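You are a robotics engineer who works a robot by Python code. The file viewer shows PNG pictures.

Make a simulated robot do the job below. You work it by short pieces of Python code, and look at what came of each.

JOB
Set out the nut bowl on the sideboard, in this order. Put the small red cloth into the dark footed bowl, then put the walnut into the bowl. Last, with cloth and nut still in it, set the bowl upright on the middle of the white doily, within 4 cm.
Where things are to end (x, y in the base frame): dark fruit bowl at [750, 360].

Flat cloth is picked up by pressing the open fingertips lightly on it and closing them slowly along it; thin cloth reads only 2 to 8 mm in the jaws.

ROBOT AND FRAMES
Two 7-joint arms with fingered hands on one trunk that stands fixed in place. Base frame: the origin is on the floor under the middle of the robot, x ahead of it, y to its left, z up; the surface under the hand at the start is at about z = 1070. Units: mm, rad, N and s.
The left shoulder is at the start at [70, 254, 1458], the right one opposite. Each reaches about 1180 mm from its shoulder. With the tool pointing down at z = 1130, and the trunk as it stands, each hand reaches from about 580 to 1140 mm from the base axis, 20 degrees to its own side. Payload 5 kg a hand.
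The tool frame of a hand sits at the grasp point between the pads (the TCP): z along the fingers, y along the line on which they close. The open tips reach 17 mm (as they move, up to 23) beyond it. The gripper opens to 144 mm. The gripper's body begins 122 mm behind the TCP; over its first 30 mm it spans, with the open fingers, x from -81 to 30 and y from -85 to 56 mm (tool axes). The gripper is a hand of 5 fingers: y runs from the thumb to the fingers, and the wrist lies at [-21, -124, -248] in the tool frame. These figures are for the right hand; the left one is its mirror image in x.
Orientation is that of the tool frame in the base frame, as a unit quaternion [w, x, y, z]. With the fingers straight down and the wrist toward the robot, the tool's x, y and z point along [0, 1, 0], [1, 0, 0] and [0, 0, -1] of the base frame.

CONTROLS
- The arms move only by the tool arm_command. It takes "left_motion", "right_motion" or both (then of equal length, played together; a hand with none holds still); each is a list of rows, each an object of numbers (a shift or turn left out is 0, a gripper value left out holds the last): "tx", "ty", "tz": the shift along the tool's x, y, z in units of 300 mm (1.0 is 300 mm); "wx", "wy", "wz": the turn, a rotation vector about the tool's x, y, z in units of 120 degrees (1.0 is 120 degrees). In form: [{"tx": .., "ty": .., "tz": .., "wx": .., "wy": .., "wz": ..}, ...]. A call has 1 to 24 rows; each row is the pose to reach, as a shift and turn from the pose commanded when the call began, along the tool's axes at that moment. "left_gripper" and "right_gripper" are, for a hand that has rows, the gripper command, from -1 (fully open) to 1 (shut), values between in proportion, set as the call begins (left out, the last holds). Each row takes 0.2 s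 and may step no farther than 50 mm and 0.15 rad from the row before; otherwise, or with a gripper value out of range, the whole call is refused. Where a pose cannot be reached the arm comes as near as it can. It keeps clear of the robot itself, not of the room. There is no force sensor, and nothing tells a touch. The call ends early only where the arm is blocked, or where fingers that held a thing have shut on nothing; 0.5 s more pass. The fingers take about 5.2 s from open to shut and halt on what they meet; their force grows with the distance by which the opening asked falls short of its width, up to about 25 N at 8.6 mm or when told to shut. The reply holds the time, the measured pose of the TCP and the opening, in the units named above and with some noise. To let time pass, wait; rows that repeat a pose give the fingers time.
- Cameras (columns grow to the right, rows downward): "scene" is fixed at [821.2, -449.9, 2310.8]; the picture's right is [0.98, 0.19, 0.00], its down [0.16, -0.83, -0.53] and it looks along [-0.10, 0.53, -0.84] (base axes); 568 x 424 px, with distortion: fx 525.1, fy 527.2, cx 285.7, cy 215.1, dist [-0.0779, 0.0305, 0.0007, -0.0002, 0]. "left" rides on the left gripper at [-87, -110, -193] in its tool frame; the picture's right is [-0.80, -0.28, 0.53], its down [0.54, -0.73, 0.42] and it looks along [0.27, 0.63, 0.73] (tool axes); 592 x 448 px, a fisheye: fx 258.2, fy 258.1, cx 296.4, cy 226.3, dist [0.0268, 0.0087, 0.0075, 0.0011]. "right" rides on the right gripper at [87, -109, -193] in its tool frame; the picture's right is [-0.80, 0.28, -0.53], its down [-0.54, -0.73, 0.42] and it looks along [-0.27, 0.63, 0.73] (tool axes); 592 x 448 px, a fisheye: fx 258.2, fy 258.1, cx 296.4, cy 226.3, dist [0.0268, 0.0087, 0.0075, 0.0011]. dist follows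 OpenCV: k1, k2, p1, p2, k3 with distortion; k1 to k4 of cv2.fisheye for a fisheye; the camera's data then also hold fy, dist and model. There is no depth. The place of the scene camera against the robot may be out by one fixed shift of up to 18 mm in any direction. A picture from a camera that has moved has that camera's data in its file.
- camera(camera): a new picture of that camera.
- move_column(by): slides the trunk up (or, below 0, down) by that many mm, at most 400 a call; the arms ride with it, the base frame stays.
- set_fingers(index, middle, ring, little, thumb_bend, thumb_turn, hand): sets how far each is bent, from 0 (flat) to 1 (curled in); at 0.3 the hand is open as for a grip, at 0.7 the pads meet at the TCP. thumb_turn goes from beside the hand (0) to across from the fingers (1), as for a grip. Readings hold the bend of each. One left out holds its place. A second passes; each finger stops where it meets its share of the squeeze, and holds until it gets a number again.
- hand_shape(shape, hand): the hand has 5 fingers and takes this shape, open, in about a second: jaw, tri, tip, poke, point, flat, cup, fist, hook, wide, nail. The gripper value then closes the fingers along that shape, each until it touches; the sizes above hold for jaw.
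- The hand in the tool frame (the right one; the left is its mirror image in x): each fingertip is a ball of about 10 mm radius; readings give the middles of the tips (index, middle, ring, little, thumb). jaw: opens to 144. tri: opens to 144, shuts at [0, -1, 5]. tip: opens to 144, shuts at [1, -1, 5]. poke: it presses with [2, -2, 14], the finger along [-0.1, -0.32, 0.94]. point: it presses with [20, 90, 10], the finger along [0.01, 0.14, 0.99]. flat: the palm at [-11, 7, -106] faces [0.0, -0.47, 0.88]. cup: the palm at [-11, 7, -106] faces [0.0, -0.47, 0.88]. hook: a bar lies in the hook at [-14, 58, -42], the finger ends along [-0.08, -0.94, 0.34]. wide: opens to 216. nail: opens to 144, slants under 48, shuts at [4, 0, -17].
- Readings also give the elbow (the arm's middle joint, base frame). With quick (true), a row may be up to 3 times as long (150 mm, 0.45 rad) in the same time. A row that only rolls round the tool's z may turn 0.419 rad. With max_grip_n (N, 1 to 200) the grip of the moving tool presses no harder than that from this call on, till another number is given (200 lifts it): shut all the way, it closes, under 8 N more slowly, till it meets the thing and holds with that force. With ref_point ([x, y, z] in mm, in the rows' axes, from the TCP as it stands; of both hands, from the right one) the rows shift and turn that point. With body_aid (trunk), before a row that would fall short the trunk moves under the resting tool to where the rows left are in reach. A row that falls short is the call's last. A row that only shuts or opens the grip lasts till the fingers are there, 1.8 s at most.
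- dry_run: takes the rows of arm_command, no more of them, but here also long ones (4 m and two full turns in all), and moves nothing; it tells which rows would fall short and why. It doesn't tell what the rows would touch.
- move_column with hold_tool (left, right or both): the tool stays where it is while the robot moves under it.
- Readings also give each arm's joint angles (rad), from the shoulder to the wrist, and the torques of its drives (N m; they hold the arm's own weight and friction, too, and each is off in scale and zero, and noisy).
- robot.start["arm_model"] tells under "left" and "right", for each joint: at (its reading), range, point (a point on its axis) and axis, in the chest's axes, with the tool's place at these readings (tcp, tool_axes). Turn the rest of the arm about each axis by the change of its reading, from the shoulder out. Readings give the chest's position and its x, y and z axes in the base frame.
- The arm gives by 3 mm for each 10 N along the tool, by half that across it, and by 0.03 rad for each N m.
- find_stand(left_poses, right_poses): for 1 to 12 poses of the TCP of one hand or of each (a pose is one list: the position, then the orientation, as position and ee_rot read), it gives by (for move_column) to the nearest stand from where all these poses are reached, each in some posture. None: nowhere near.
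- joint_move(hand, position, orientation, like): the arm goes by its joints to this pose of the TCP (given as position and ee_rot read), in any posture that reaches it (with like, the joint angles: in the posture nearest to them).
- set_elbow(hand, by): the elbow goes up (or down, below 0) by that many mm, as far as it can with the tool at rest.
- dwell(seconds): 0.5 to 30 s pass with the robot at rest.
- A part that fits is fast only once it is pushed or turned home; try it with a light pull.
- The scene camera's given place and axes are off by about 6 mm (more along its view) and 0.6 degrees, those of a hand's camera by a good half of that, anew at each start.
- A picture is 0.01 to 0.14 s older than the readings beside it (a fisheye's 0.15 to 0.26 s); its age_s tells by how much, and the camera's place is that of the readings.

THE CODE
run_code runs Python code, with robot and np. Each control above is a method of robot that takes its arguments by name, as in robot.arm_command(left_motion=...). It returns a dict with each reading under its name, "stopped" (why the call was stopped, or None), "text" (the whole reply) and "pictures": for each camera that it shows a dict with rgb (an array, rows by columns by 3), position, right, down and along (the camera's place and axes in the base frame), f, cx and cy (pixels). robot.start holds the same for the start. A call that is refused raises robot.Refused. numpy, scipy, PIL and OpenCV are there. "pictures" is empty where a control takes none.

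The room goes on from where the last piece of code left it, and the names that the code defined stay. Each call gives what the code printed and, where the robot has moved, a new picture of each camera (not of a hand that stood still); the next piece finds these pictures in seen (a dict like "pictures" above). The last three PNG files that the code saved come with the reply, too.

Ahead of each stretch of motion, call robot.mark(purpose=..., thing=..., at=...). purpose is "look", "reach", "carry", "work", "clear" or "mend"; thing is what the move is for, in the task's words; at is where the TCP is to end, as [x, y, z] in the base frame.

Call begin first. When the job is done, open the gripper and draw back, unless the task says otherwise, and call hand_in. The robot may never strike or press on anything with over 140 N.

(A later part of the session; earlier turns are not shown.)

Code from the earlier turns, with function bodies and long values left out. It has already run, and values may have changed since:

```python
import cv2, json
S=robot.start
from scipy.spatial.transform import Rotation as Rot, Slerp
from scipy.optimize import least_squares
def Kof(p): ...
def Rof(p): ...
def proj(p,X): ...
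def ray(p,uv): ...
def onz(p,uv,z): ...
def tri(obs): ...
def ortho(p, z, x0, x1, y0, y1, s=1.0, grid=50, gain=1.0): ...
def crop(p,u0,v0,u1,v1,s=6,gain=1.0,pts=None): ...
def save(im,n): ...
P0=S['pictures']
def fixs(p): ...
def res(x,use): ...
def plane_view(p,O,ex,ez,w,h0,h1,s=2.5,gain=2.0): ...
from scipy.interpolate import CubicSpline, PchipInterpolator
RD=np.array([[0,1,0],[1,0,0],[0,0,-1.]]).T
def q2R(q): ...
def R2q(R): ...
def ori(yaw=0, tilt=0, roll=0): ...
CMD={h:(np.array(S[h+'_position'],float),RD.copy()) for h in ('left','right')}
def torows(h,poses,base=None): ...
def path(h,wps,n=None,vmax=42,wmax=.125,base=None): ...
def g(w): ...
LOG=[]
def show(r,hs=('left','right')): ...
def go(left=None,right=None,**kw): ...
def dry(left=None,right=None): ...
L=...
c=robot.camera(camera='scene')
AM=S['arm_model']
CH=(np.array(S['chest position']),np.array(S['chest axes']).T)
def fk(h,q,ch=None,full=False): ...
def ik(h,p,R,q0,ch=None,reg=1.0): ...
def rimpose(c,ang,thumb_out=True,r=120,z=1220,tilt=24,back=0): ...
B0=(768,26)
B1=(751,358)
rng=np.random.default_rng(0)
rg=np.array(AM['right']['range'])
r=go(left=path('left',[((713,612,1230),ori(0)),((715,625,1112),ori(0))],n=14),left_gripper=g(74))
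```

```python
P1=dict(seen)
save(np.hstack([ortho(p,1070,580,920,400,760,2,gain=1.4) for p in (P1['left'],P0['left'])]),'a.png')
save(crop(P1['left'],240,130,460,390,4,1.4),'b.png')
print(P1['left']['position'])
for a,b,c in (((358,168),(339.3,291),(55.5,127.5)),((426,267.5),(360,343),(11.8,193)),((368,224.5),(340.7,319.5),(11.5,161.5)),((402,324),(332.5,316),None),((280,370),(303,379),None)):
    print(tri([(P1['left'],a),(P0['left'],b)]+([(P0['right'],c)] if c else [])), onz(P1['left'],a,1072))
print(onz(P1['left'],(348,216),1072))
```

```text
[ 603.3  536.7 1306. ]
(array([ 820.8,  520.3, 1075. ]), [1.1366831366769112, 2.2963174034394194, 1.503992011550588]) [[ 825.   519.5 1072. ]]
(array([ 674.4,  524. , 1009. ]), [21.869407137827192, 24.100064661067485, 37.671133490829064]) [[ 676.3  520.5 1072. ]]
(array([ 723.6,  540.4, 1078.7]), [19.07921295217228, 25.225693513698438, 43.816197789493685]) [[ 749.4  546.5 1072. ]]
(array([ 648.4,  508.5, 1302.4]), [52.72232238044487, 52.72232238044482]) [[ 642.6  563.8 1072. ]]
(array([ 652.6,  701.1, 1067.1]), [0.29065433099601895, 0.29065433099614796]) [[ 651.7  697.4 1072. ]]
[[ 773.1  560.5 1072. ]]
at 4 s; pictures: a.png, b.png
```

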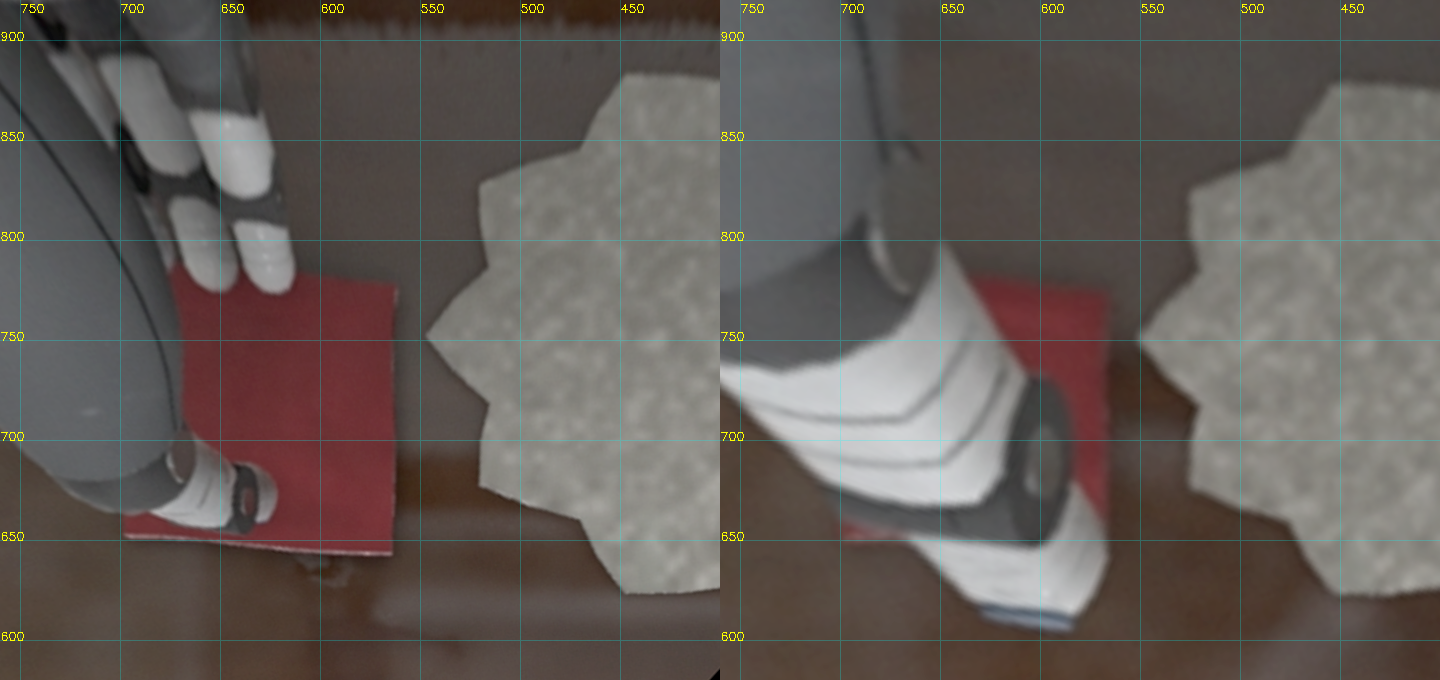

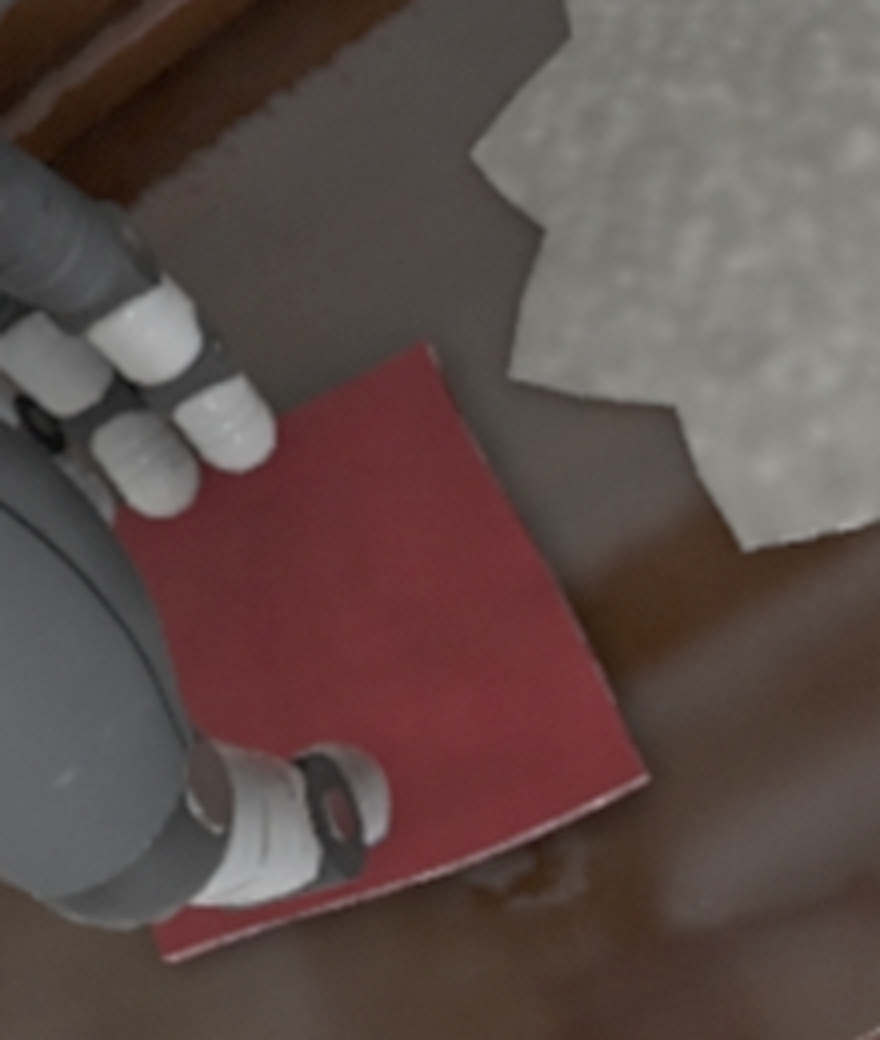

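```python
def wrench(h,r,r0):
    q=np.array(r[h+'_joint angles']);J=np.zeros((3,7));P=fk(h,q)[0]
    for i in range(7):
        d=q.copy();d[i]+=1e-4;J[:,i]=(fk(h,d)[0]-P)/1e-4/1000
    dt=np.array(r[h+'_joint torques'])-np.array(r0[h+'_joint torques'])
    return -np.linalg.lstsq(J.T,dt,rcond=None)[0],np.round(dt,2).tolist(),np.round(J[2],2).tolist()
r0=r
Rc=ori(-2,2)
r=go(left=[((715.5,624.5,1103),ori(-1,1)),((716,624,1095),Rc),((716,624,1090),Rc),((716,624,1087),Rc)])
print(wrench('left',r,r0))
```

```text
t 5.0 stopped None chest [6.8, 0.7, 1457.0]
left [713.8, 620.7, 1088.9] err [-2.2 -3.3  1.9] rot [-0.2 -0.   0.1] w 73.8 
  tips [[-8.0, 46.3, 5.7], [14.8, 47.3, 5.9], [38.5, 48.7, 0.0], [59.5, 50.8, -17.2], [-0.1, -47.2, 3.4]] bend [0.5, 0.49, 0.49, 0.49, 0.49, 1.0] 
  q [0.37, 1.326, -0.417, 1.691, 1.192, -0.89, 0.236] tau [22.73, 31.84, 17.06, 4.18, 0.02, 2.25, -0.39] elb [144.1, 705.9, 1349.8]
(array([ 0.6, -0.7,  3.4]), [-2.52, -0.58, -2.11, -0.87, 0.26, -0.27, -0.02], [0.64, 0.34, 0.59, 0.13, -0.0, 0.13, 0.01])
at 5 s; pictures: scene, left
```

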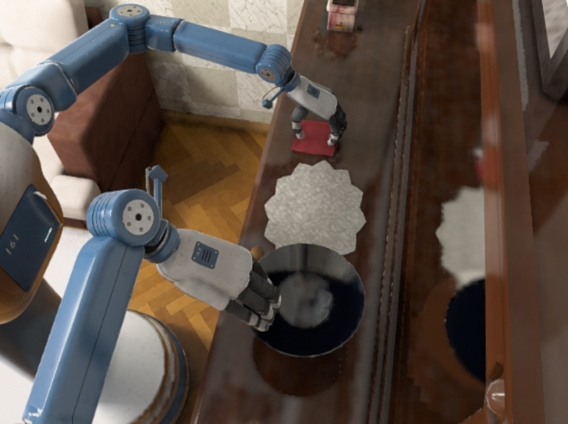

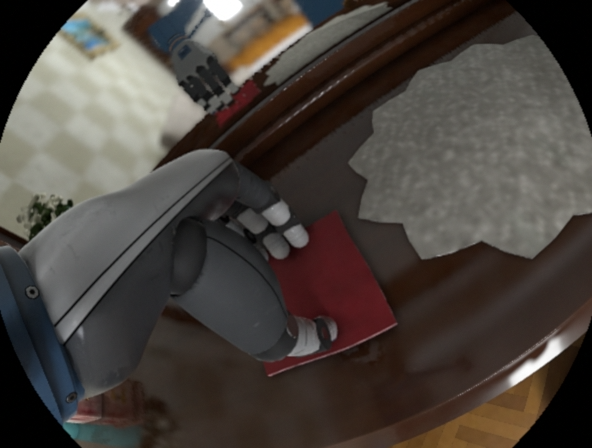

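```python
r1=r
r=go(left=[((716,624,1085),Rc),((716,624,1083),Rc)])
print(wrench('left',r,r1))
```

```text
t 5.6 stopped None chest [6.1, 2.8, 1457.0]
left [714.0, 620.6, 1089.9] err [-2.  -3.4  6.9] rot [-0.1  0.4  0.2] w 74.1 
  tips [[-8.0, 46.3, 5.7], [14.8, 47.3, 5.9], [38.5, 48.7, 0.0], [59.5, 50.8, -17.2], [-0.1, -47.2, 3.4]] bend [0.5, 0.49, 0.49, 0.49, 0.49, 1.0] 
  q [0.375, 1.319, -0.419, 1.684, 1.192, -0.897, 0.232] tau [18.99, 30.21, 14.17, 3.91, -0.48, 1.76, -0.64] elb [147.1, 702.6, 1347.7]
(array([0.5, 0.1, 5. ]), [-3.74, -1.63, -2.89, -0.27, -0.5, -0.49, -0.25], [0.64, 0.34, 0.59, 0.13, -0.0, 0.13, 0.01])
at 6 s; pictures: scene
```

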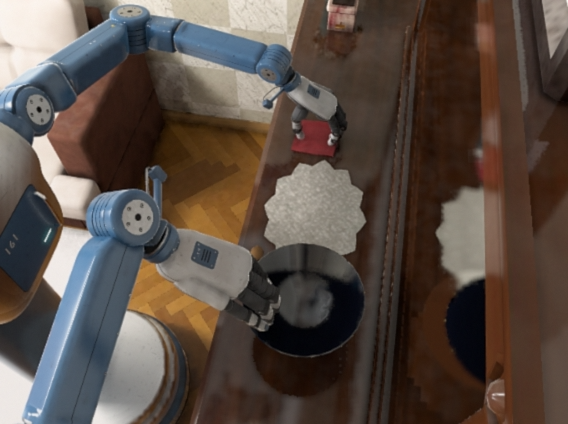

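```python
r2=r
r=go(left=[((716,624,1083.5),Rc)]*14,left_gripper=1)
print(wrench('left',r,r1))
c=robot.camera(camera='left')['pictures']['left'];save(crop(c,220,150,440,400,4,1.4),'a.png')
```

```text
t 11.6 stopped None chest [5.9, 3.3, 1456.9]
left [713.5, 623.2, 1089.1] err [-2.5 -0.8  5.6] rot [-0.1 -0.   0.2] w 0.0 
  tips [[-10.6, 2.9, 5.1], [14.3, 2.0, 5.2], [38.7, 2.7, 0.8], [61.3, 6.1, -17.1], [-1.0, -18.1, 4.6]] bend [0.7, 0.71, 0.71, 0.71, 0.67, 1.0] 
  q [0.372, 1.323, -0.417, 1.686, 1.192, -0.89, 0.232] tau [19.89, 29.93, 14.75, 5.16, 0.2, 2.03, -0.42] elb [148.6, 705.1, 1349.9]
(array([1.3, 2. , 3.2]), [-2.84, -1.91, -2.31, 0.98, 0.18, -0.22, -0.03], [0.64, 0.34, 0.59, 0.13, -0.0, 0.13, 0.01])
at 12 s; pictures: scene, left, a.png
```

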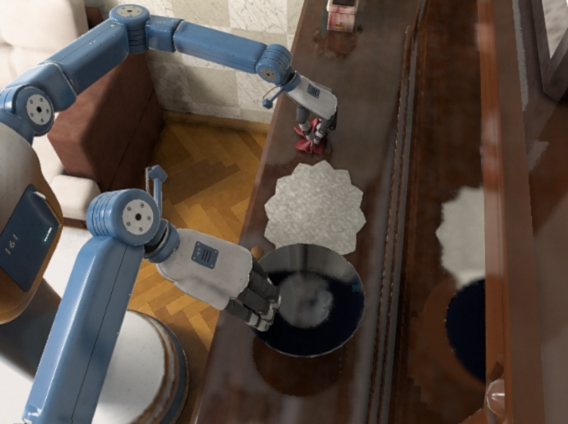

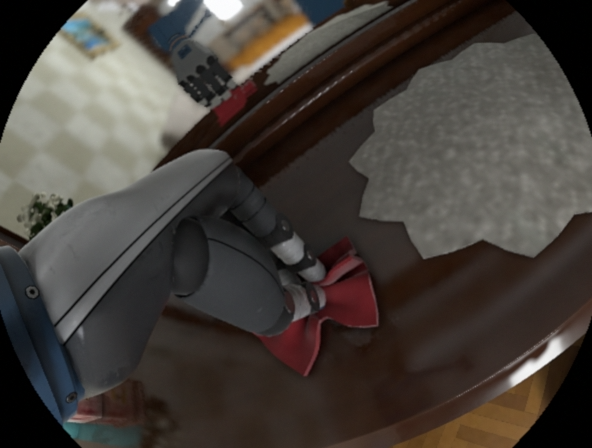

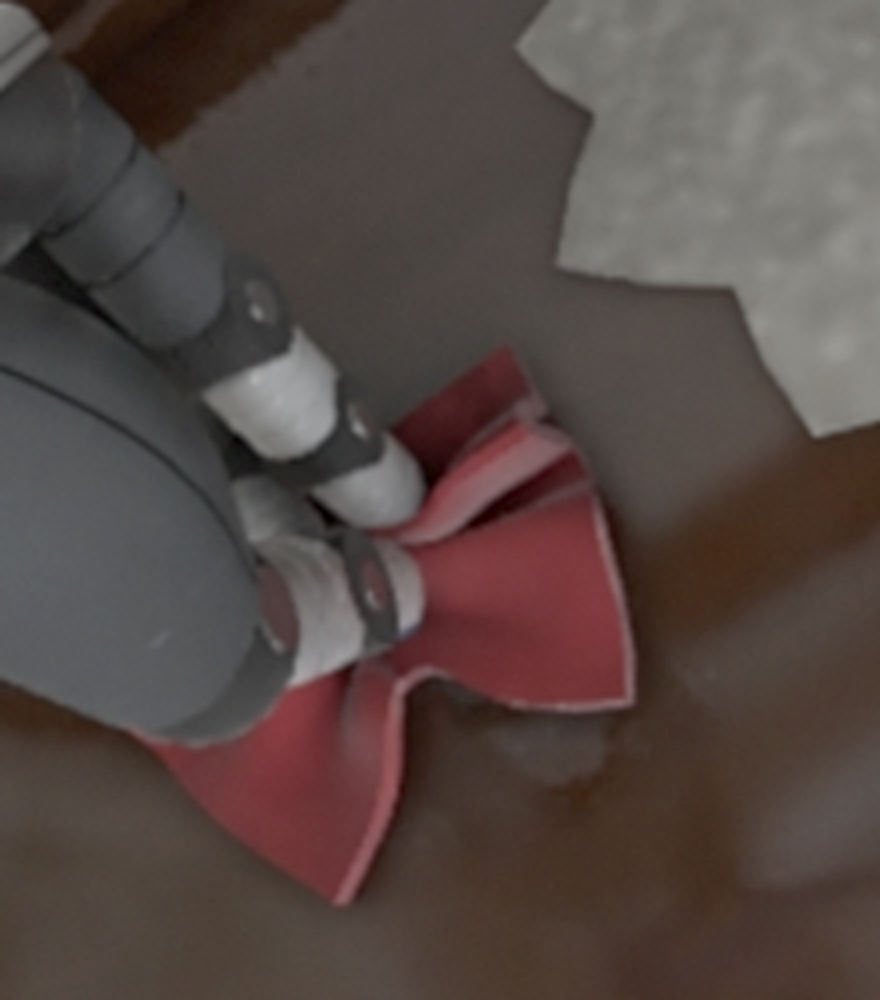

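```python
robot.mark(purpose='carry',thing='small red cloth',at=[765,28,1225])
ps=[((716,624,1093),Rc),((716,624,1108),Rc),((716,622,1130),ori(-3,2)),((717,614,1158),ori(-6,2)),((719,598,1188),ori(-11,1)),((721,578,1214),ori(-16,1)),((723,562,1230),ori(-19,0)),((724,554,1237),ori(-21,0))]
r=go(left=ps)
```

```text
t 14.3 stopped None chest [7.3, 2.9, 1457.4]
left [721.5, 552.5, 1237.2] err [-2.5 -1.5  0.2] rot [-0.2  0.   0.2] w 0.0 
  tips [[-10.6, 2.9, 5.1], [14.7, 1.4, 4.5], [38.7, 2.7, 0.8], [61.3, 6.1, -17.1], [-1.2, -18.6, 4.7]] bend [0.7, 0.71, 0.71, 0.71, 0.67, 1.0] 
  q [0.695, 1.234, -0.394, 1.707, 1.401, -1.272, -0.089] tau [28.03, 26.1, 18.5, 5.53, 0.55, 2.61, -0.22] elb [203.0, 692.6, 1348.7]
at 14 s; pictures: scene, left
```

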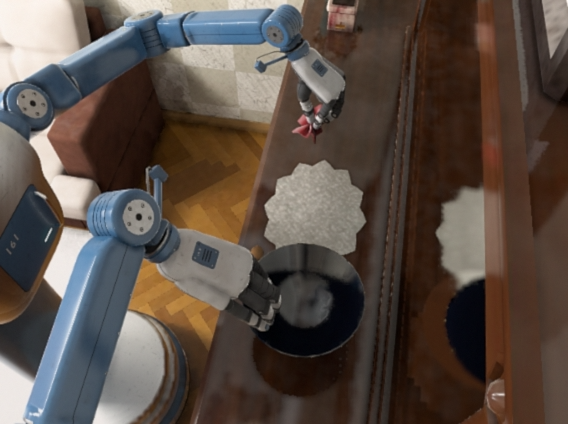

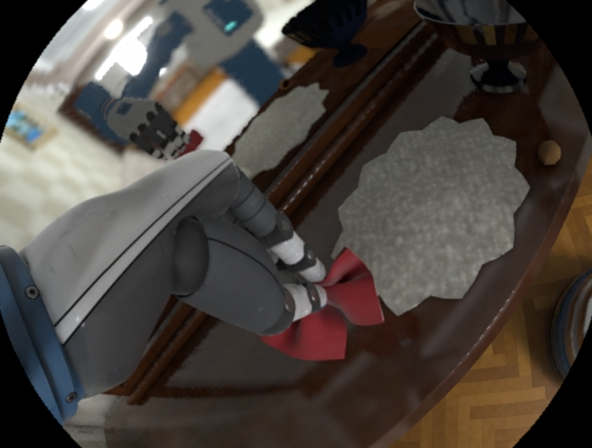

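```python
P2=dict(seen)
def circ(c,r,z,n=60):
    t=np.linspace(0,2*np.pi,n);return np.c_[c[0]+r*np.cos(t),c[1]+r*np.sin(t),np.full(n,z)]
save(crop(P2['left'],400,0,592,175,5,2.0),'a.png')
save(crop(P2['left'],400,0,592,175,5,2.0,pts=proj(P2['left'],np.vstack([circ(B0,133,1250),circ(B0,100,1175),circ(B0,55,1072)]))),'b.png')
print(tri([(P2['left'],(549.5,153)),(P0['right'],(90,260)),(P0['left'],(504.5,289))]))
```

```text
(array([ 616.9,  195.9, 1090.1]), [3.1666672216559486, 2.8458866181020355, 0.4701389593678878])
at 14 s; pictures: a.png, b.png
```

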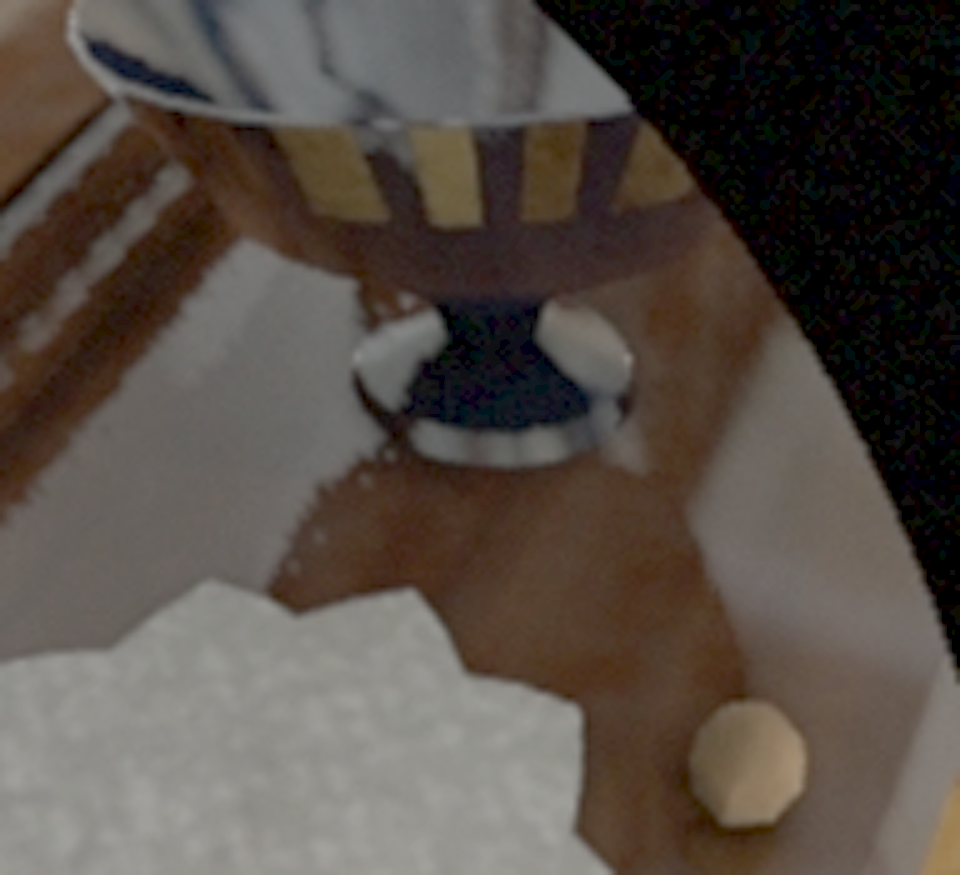

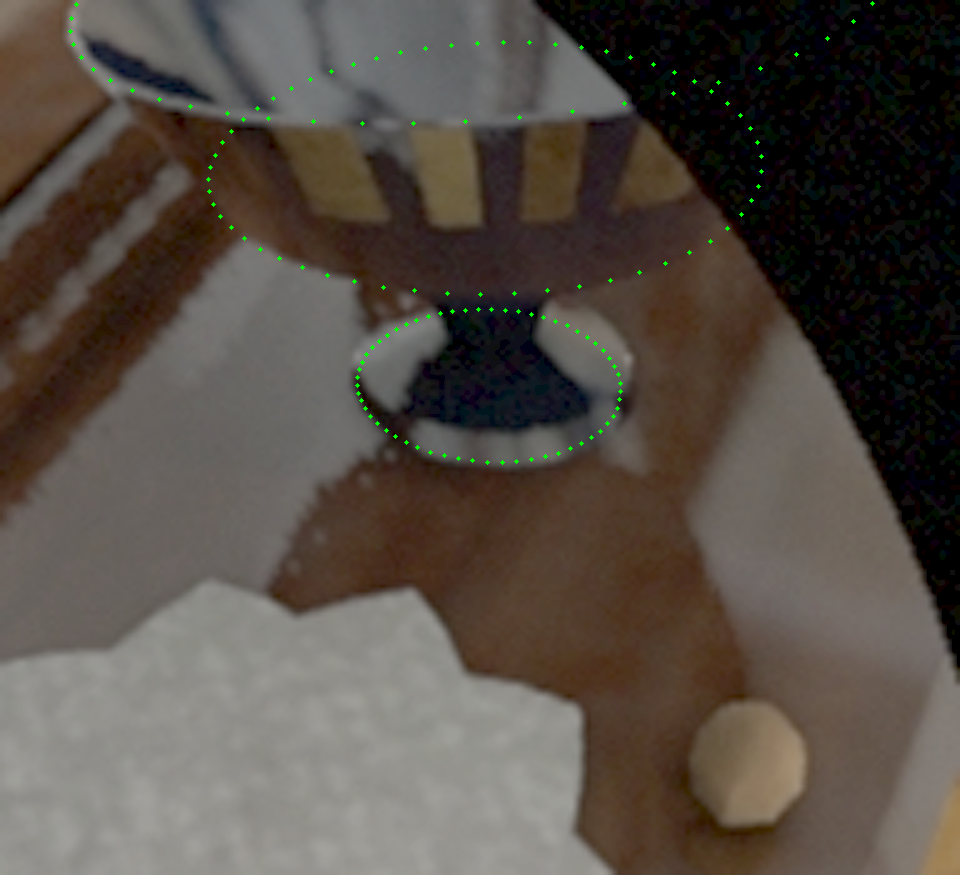

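```python
CMD['left']=(CMD['left'][0]+np.array([-2.5,-2.2,1.0]),CMD['left'][1])
robot.mark(purpose='carry',thing='small red cloth',at=[766,22,1208])
ps=path('left',[((745,260,1322),ori(-48)),((760,100,1318),ori(-60)),((765,30,1262),ori(-60)),((766,22,1208),ori(-60))])
print(len(ps));dry(left=ps)
r=go(left=ps)
```

```text
17
every row is in reach
left fingertips at the last pose, as now bent (base frame): [[758.0, 14.0, 1202.0], [780.0, 29.0, 1203.0], [802.0, 39.0, 1207.0], [822.0, 48.0, 1225.0], [756.0, 37.0, 1203.0]]
t 19.2 stopped None chest [9.0, -0.4, 1458.3]
left [765.8, 23.5, 1206.2] err [-0.2  1.5 -1.8] rot [-0.1 -0.  -0.1] w 0.0 
  tips [[-10.6, 2.9, 5.1], [15.2, 0.5, 5.3], [38.7, 2.7, 0.8], [61.3, 6.1, -17.1], [-3.3, -17.3, 5.5]] bend [0.7, 0.72, 0.71, 0.71, 0.67, 1.0] 
  q [1.059, 0.454, -0.831, 1.679, 1.178, -1.415, -0.103] tau [41.98, 2.2, 15.96, 9.28, 0.6, 2.54, -0.41] elb [458.4, 437.0, 1268.2]
at 19 s; pictures: scene, left
```

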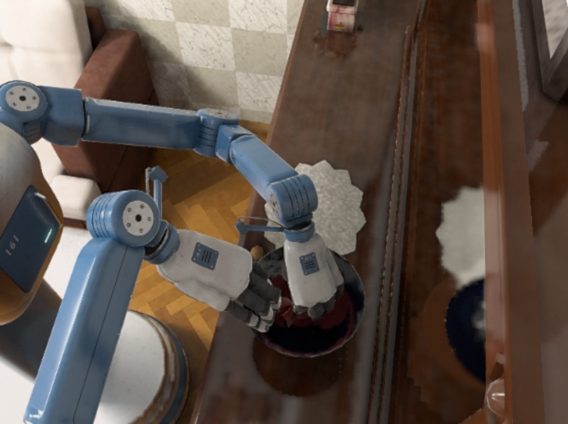

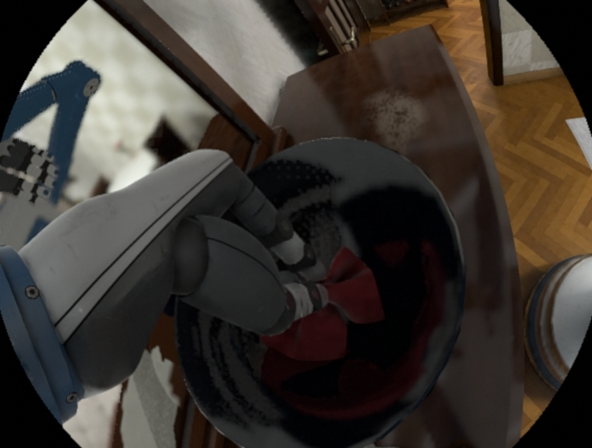

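```python
P3=dict(seen)
robot.mark(purpose='clear',thing='small red cloth',at=[766,22,1208])
r=go(left=[CMD['left']],left_gripper=g(66))
```

```text
t 20.3 stopped None chest [9.0, -0.5, 1458.3]
left [765.8, 23.4, 1206.3] err [-0.2  1.4 -1.7] rot [-0.3  0.1 -0.1] w 64.9 
  tips [[-8.4, 43.7, 6.0], [16.0, 42.6, 4.9], [39.3, 42.5, 0.8], [61.2, 46.7, -16.9], [0.1, -44.8, 3.6]] bend [0.51, 0.52, 0.52, 0.52, 0.52, 1.0] 
  q [1.059, 0.454, -0.831, 1.679, 1.178, -1.415, -0.105] tau [41.59, 2.18, 15.79, 8.63, 0.47, 2.59, -0.3] elb [457.3, 434.9, 1266.4]
at 20 s; pictures: scene, left
```

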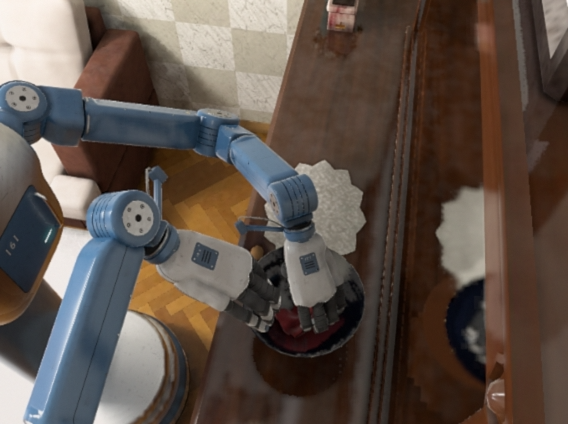

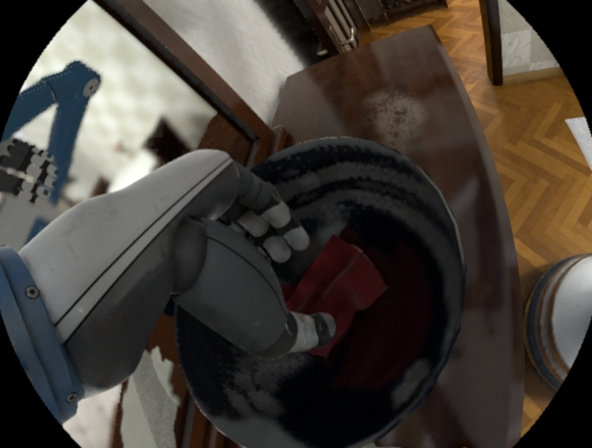

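```python
P4=dict(seen)
robot.mark(purpose='reach',thing='walnut',at=[617,193,1093])
ps=path('left',[((758,36,1280),ori(-57)),((690,130,1308),ori(-25)),((614,212,1270),ori(0)),((612,208,1200),ori(2)),((615,196,1145),ori(0,2))])
print(len(ps));dry(left=ps)
for p,R in ps: print(p)
r=go(left=ps)
```

```text
15
every row is in reach
left fingertips at the last pose, as now bent (base frame): [[659.0, 188.0, 1140.0], [659.0, 212.0, 1141.0], [658.0, 235.0, 1145.0], [662.0, 257.0, 1163.0], [571.0, 196.0, 1139.0]]
[ 765.4   23.3 1221.7]
[ 763.5   26.9 1248.9]
[ 754.9   41.1 1284.7]
[ 740.5   62.4 1296.2]
[ 726.4   82.3 1302.2]
[ 711.8  102.  1306. ]
[ 696.1  122.4 1307.8]
[ 677.4  144.9 1306.7]
[ 655.5  169.4 1301. ]
[ 632.6  193.9 1291. ]
[ 613.7  212.  1267.2]
[ 612.3  210.  1226. ]
[ 612.3  205.9 1184.9]
[ 613.9  199.7 1158.2]
[ 615.  196. 1145.]
t 24.5 stopped None chest [7.4, 0.3, 1457.5]
left [615.7, 195.8, 1143.4] err [ 0.7 -0.2 -1.6] rot [-0.1 -0.   0.2] w 65.1 
  tips [[-8.4, 43.7, 6.0], [16.0, 42.6, 4.9], [39.3, 42.5, 0.8], [61.2, 46.7, -16.9], [0.1, -44.8, 3.6]] bend [0.51, 0.52, 0.52, 0.52, 0.52, 1.0] 
  q [0.866, 0.906, -0.955, 2.351, 0.637, -1.621, 1.152] tau [28.52, 10.4, 15.07, 6.49, -1.95, 1.31, -0.39] elb [318.6, 602.9, 1273.5]
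at 25 s; pictures: scene, left
```

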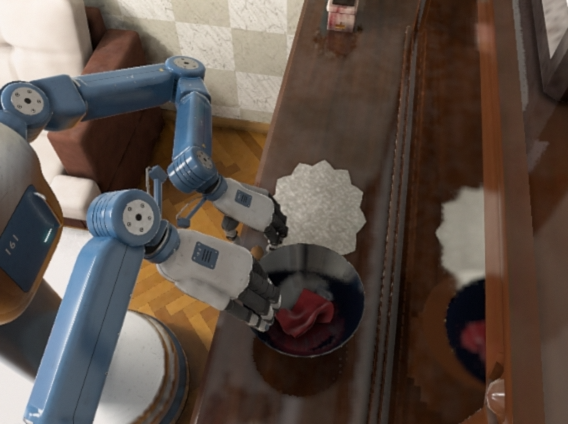

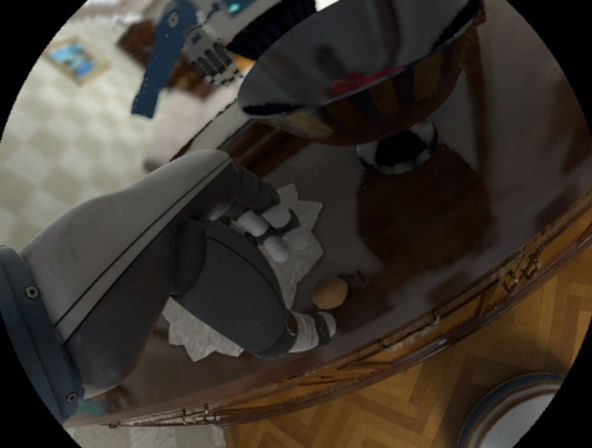

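```python
P5=dict(seen)
save(np.hstack([ortho(p,1090,570,690,140,260,4,grid=20,gain=1.8) for p in (P5['left'],P0['left'],P0['right'])]),'a.png')
save(crop(P5['left'],250,190,390,350,6,2),'b.png')
print(tri([(P5['left'],(329.5,293.3)),(P2['left'],(549.5,153)),(P0['right'],(90,260)),(P0['left'],(504.5,289))]))
print(P5['left']['position'])
save(crop(P5['left'],225,0,500,185,4,2.0,pts=proj(P5['left'],np.vstack([circ(B0,133,1250),circ(B0,100,1175),circ(B0,55,1072)]))),'c.png')
```

```text
(array([ 617. ,  195.1, 1088.8]), [1.4061960584827826, 3.11779488859666, 3.2027565068961414, 0.3102794922928512])
[ 501.5  110.6 1332.9]
at 25 s; pictures: a.png, b.png, c.png
```

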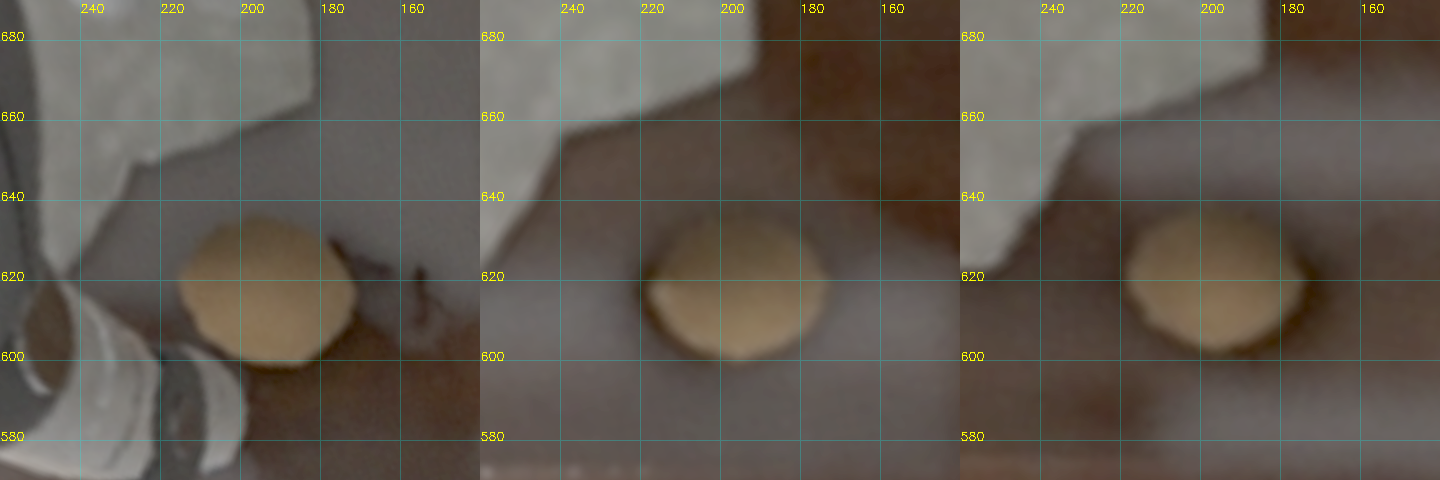

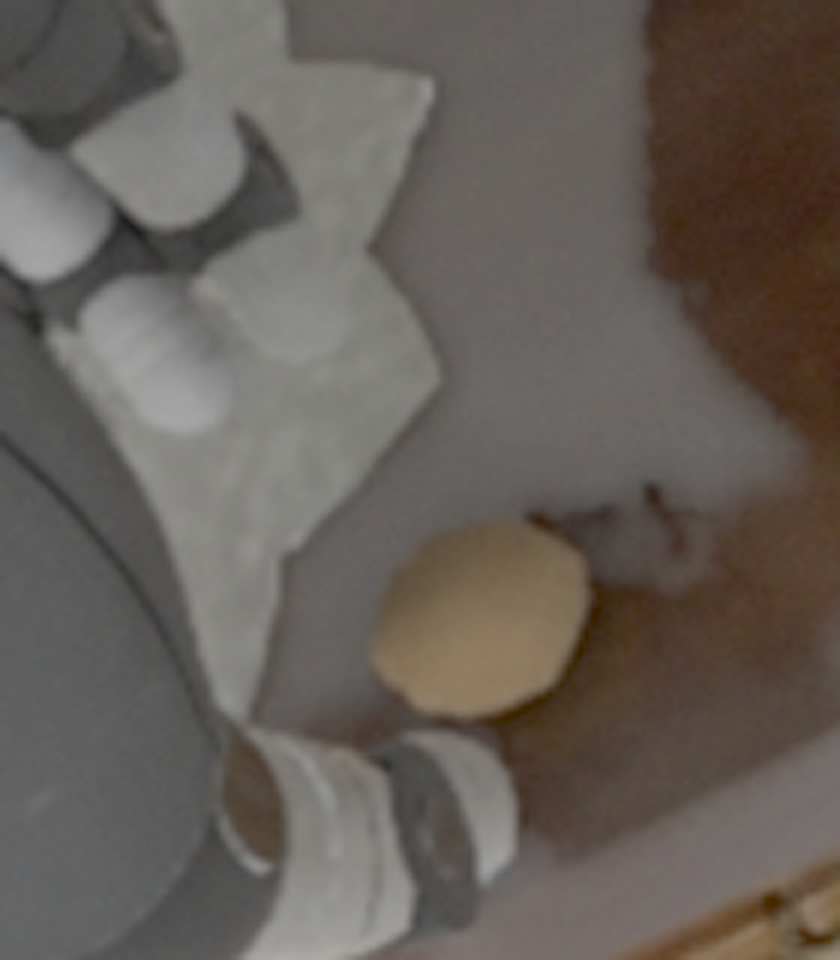

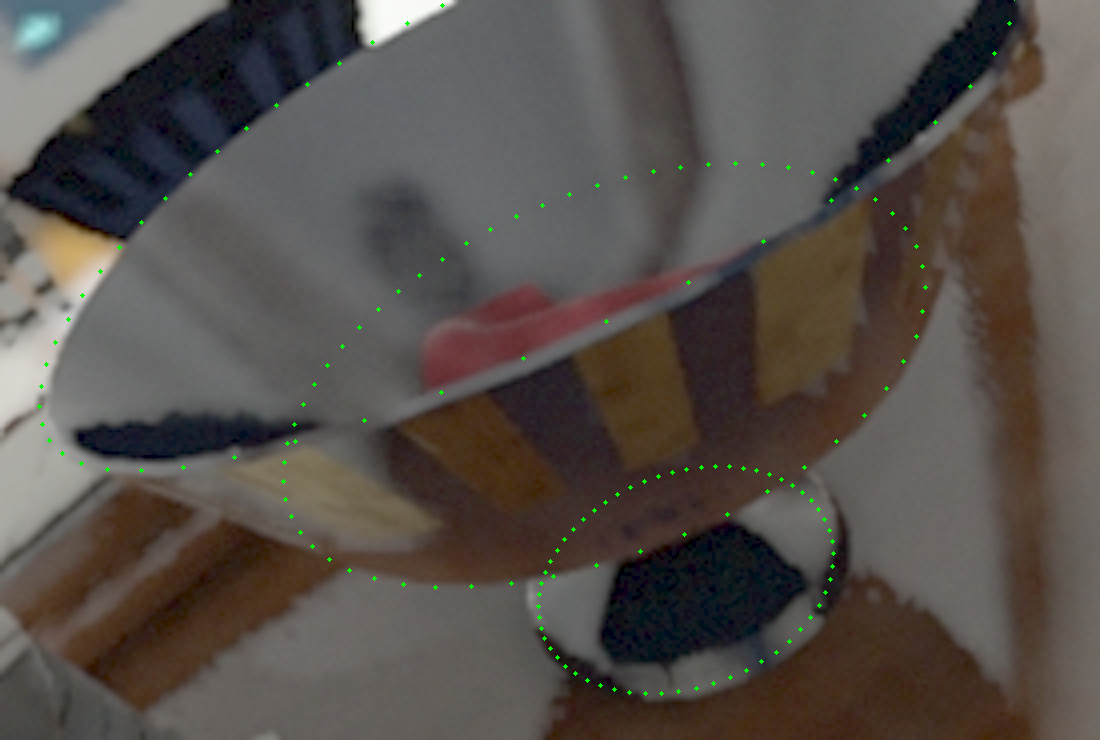

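```python
robot.mark(purpose='reach',thing='walnut',at=[617,192,1093])
Rw=ori(0,2)
r=go(left=path('left',[((617.5,191.8,1093.5),Rw)],n=5),left_gripper=g(56))
if not r['stopped']:
    r=go(left=[CMD['left']],left_gripper=1,max_grip_n=12)
c=robot.camera(camera='left')['pictures']['left'];save(crop(c,240,190,380,360,5,1.8),'a.png')
```

```text
t 26.0 stopped None chest [7.3, 0.3, 1457.0]
left [617.0, 193.1, 1093.7] err [-0.5  1.3  0.2] rot [-0.1  0.1  0.2] w 55.6 
  tips [[-7.6, 37.6, 5.5], [16.5, 38.1, 4.9], [38.8, 38.6, 0.9], [61.4, 42.3, -16.7], [0.4, -38.8, 3.6]] bend [0.55, 0.55, 0.54, 0.54, 0.55, 1.0] 
  q [0.805, 0.904, -1.016, 2.318, 0.539, -1.548, 1.169] tau [28.2, 10.15, 13.82, 8.3, -2.08, 1.26, -0.3] elb [310.3, 598.5, 1255.9]
t 28.0 stopped None chest [7.3, 0.3, 1457.0]
left [617.0, 192.7, 1093.5] err [-0.5  0.9  0. ] rot [-0.2  0.1  0.2] w 23.1 
  tips [[-9.0, 19.8, 5.7], [16.0, 24.1, 6.7], [38.7, 16.5, -0.2], [61.0, 19.2, -16.9], [0.0, -23.0, 4.2]] bend [0.64, 0.62, 0.67, 0.67, 0.63, 1.0] 
  q [0.805, 0.902, -1.016, 2.318, 0.538, -1.548, 1.169] tau [27.39, 10.38, 14.74, 7.81, -1.92, 1.3, -0.36] elb [310.3, 598.5, 1255.9]
at 28 s; pictures: scene, left, a.png
```

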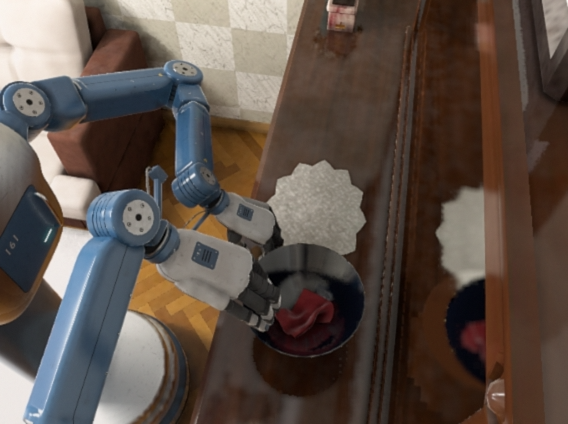

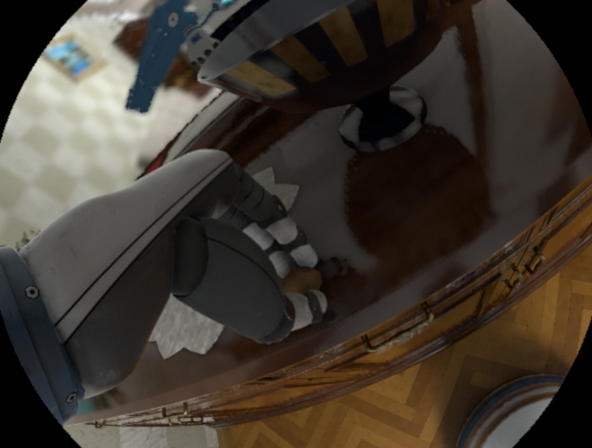

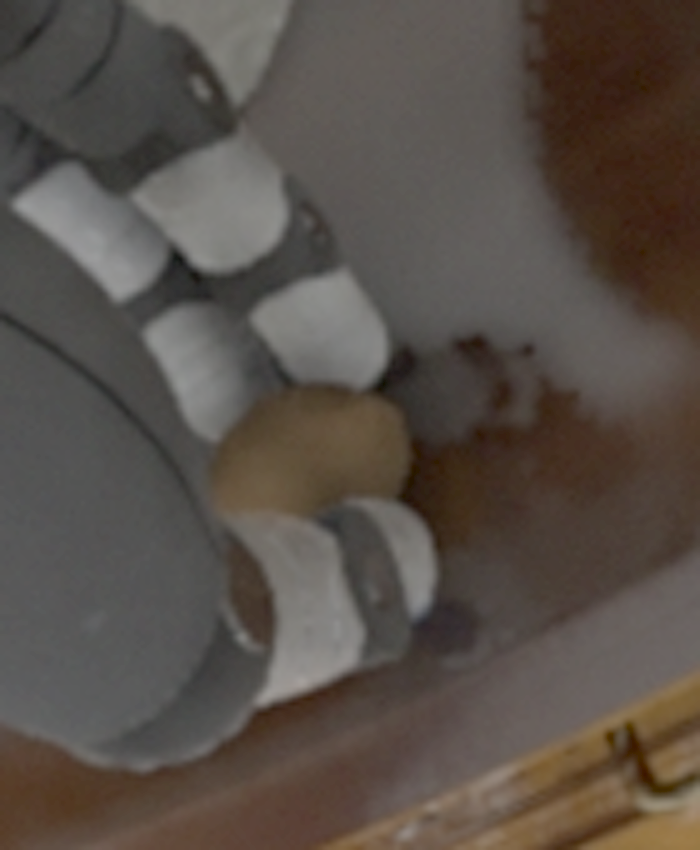

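```python
P6=dict(seen)
ims=[]
for z in (1145,1160,1175):
    ims.append(np.vstack([ortho(p,z,670,860,-60,130,2.2,grid=25,gain=2) for p in (P4['left'],fixs(P6['scene']))]))
cr=robot.camera(camera='right')['pictures']['right']
ims=[np.vstack([im,ortho(cr,z,670,860,-60,130,2.2,grid=25,gain=2)]) for im,z in zip(ims,(1145,1160,1175))]
save(np.hstack(ims),'a.png')
save(crop(P6['left'],185,0,460,165,4,2.2,pts=proj(P6['left'],np.vstack([circ(B0,133,1250),circ(B0,100,1175),circ(B0,60,1150),circ(B0,55,1072)]))),'c.png')
```

```text
at 28 s; pictures: a.png, c.png
```

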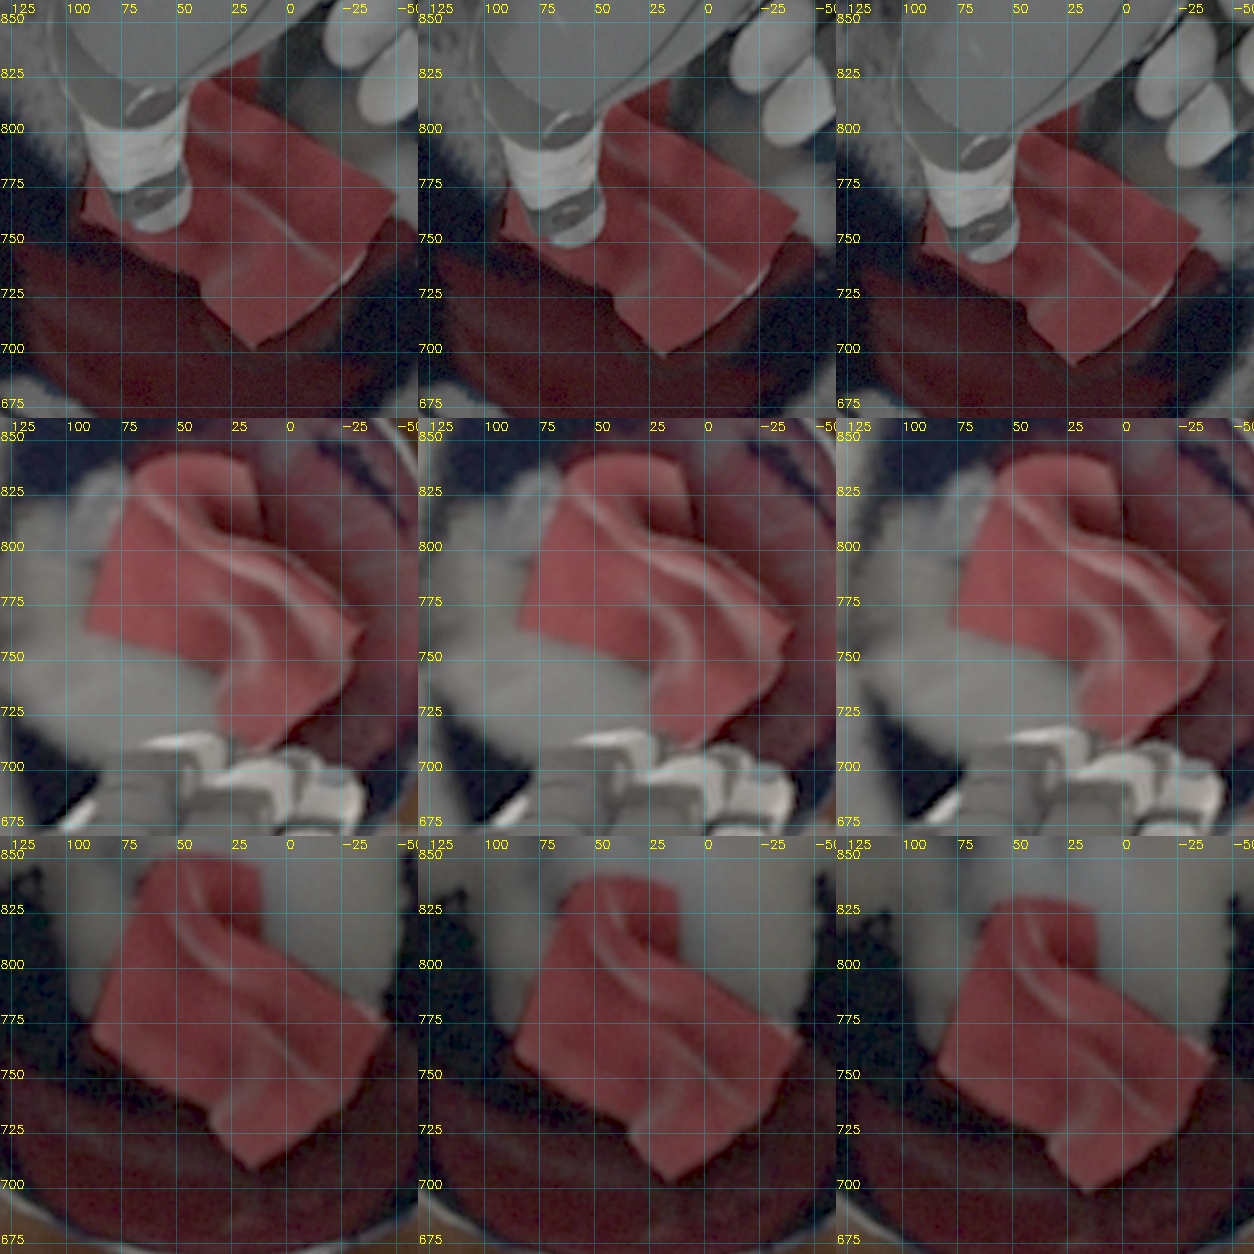

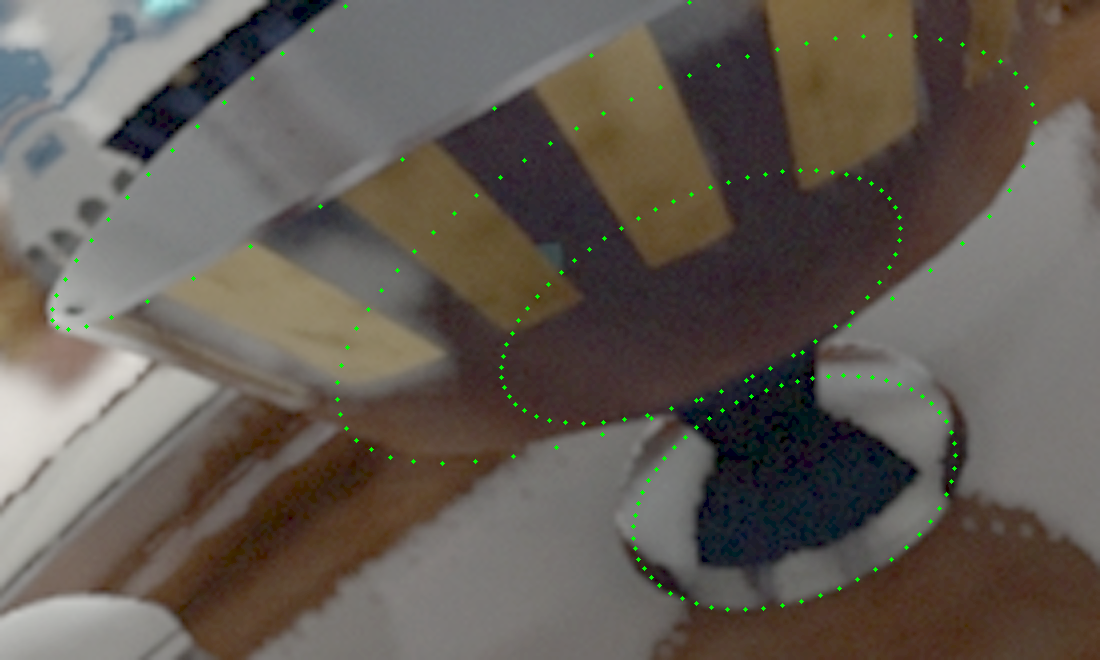

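```python
robot.mark(purpose='carry',thing='walnut',at=[772,42,1184])
ps=path('left',[((616,195,1140),Rw),((611,208,1215),ori(1,1)),((616,208,1280),ori(-4)),((690,135,1312),ori(-35)),((764,52,1280),ori(-68)),((772,42,1225),ori(-72)),((772,42,1184),ori(-72))],vmax=36)
print(len(ps));d=dry(left=ps)
if d['text'].startswith('every'): r=go(left=ps)
```

```text
19
every row is in reach
left fingertips at the last pose, as now bent (base frame): [[770.0, 21.0, 1178.0], [795.0, 24.0, 1178.0], [815.0, 38.0, 1184.0], [836.0, 43.0, 1201.0], [765.0, 64.0, 1180.0]]
t 32.3 stopped None chest [9.6, 0.7, 1458.9]
left [773.5, 41.6, 1184.4] err [ 1.5 -0.4  0.4] rot [0.2 0.  0.1] w 23.7 
  tips [[-9.2, 19.8, 4.4], [15.2, 23.6, 5.3], [38.7, 16.5, -0.2], [61.0, 19.2, -16.9], [-0.7, -24.7, 4.0]] bend [0.65, 0.63, 0.67, 0.67, 0.63, 1.0] 
  q [1.098, 0.494, -0.902, 1.587, 1.361, -1.368, -0.375] tau [43.0, 2.74, 16.49, 8.56, 1.1, 2.46, -0.26] elb [460.2, 451.8, 1283.8]
at 32 s; pictures: scene, left
```

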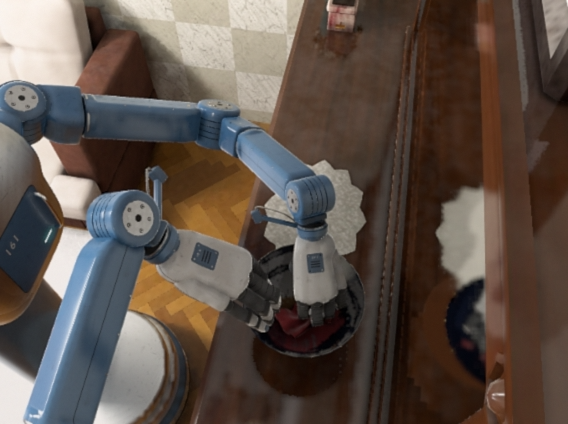

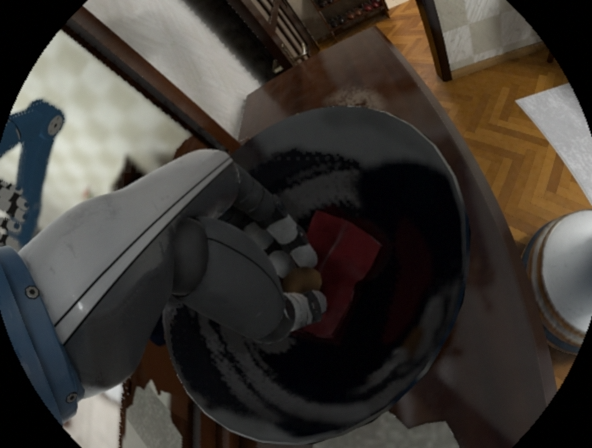

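```python
P7=dict(seen)
robot.mark(purpose='clear',thing='walnut',at=[772,42,1184])
r=go(left=[CMD['left']],left_gripper=g(58))
c=robot.camera(camera='left')['pictures']['left'];save(crop(c,150,90,490,448,3,2,pts=proj(c,circ(B0,133,1250))),'a.png')
cr=robot.camera(camera='right')['pictures']['right'];save(crop(cr,110,120,310,310,4,2,pts=proj(cr,circ(B0,133,1250))),'b.png')
```

```text
t 34.0 stopped None chest [9.5, 0.7, 1458.9]
left [773.8, 42.5, 1185.2] err [1.8 0.5 1.2] rot [ 0.2 -0.1  0.1] w 57.7 
  tips [[-9.3, 38.6, 6.5], [16.3, 39.0, 5.3], [39.0, 40.4, 0.2], [60.3, 42.0, -17.4], [-1.0, -40.8, 3.2]] bend [0.54, 0.54, 0.54, 0.54, 0.54, 1.0] 
  q [1.098, 0.492, -0.902, 1.587, 1.361, -1.368, -0.375] tau [41.76, 3.09, 15.81, 8.18, 1.14, 2.37, -0.23] elb [459.7, 449.4, 1284.3]
at 34 s; pictures: scene, left, a.png, b.png
```

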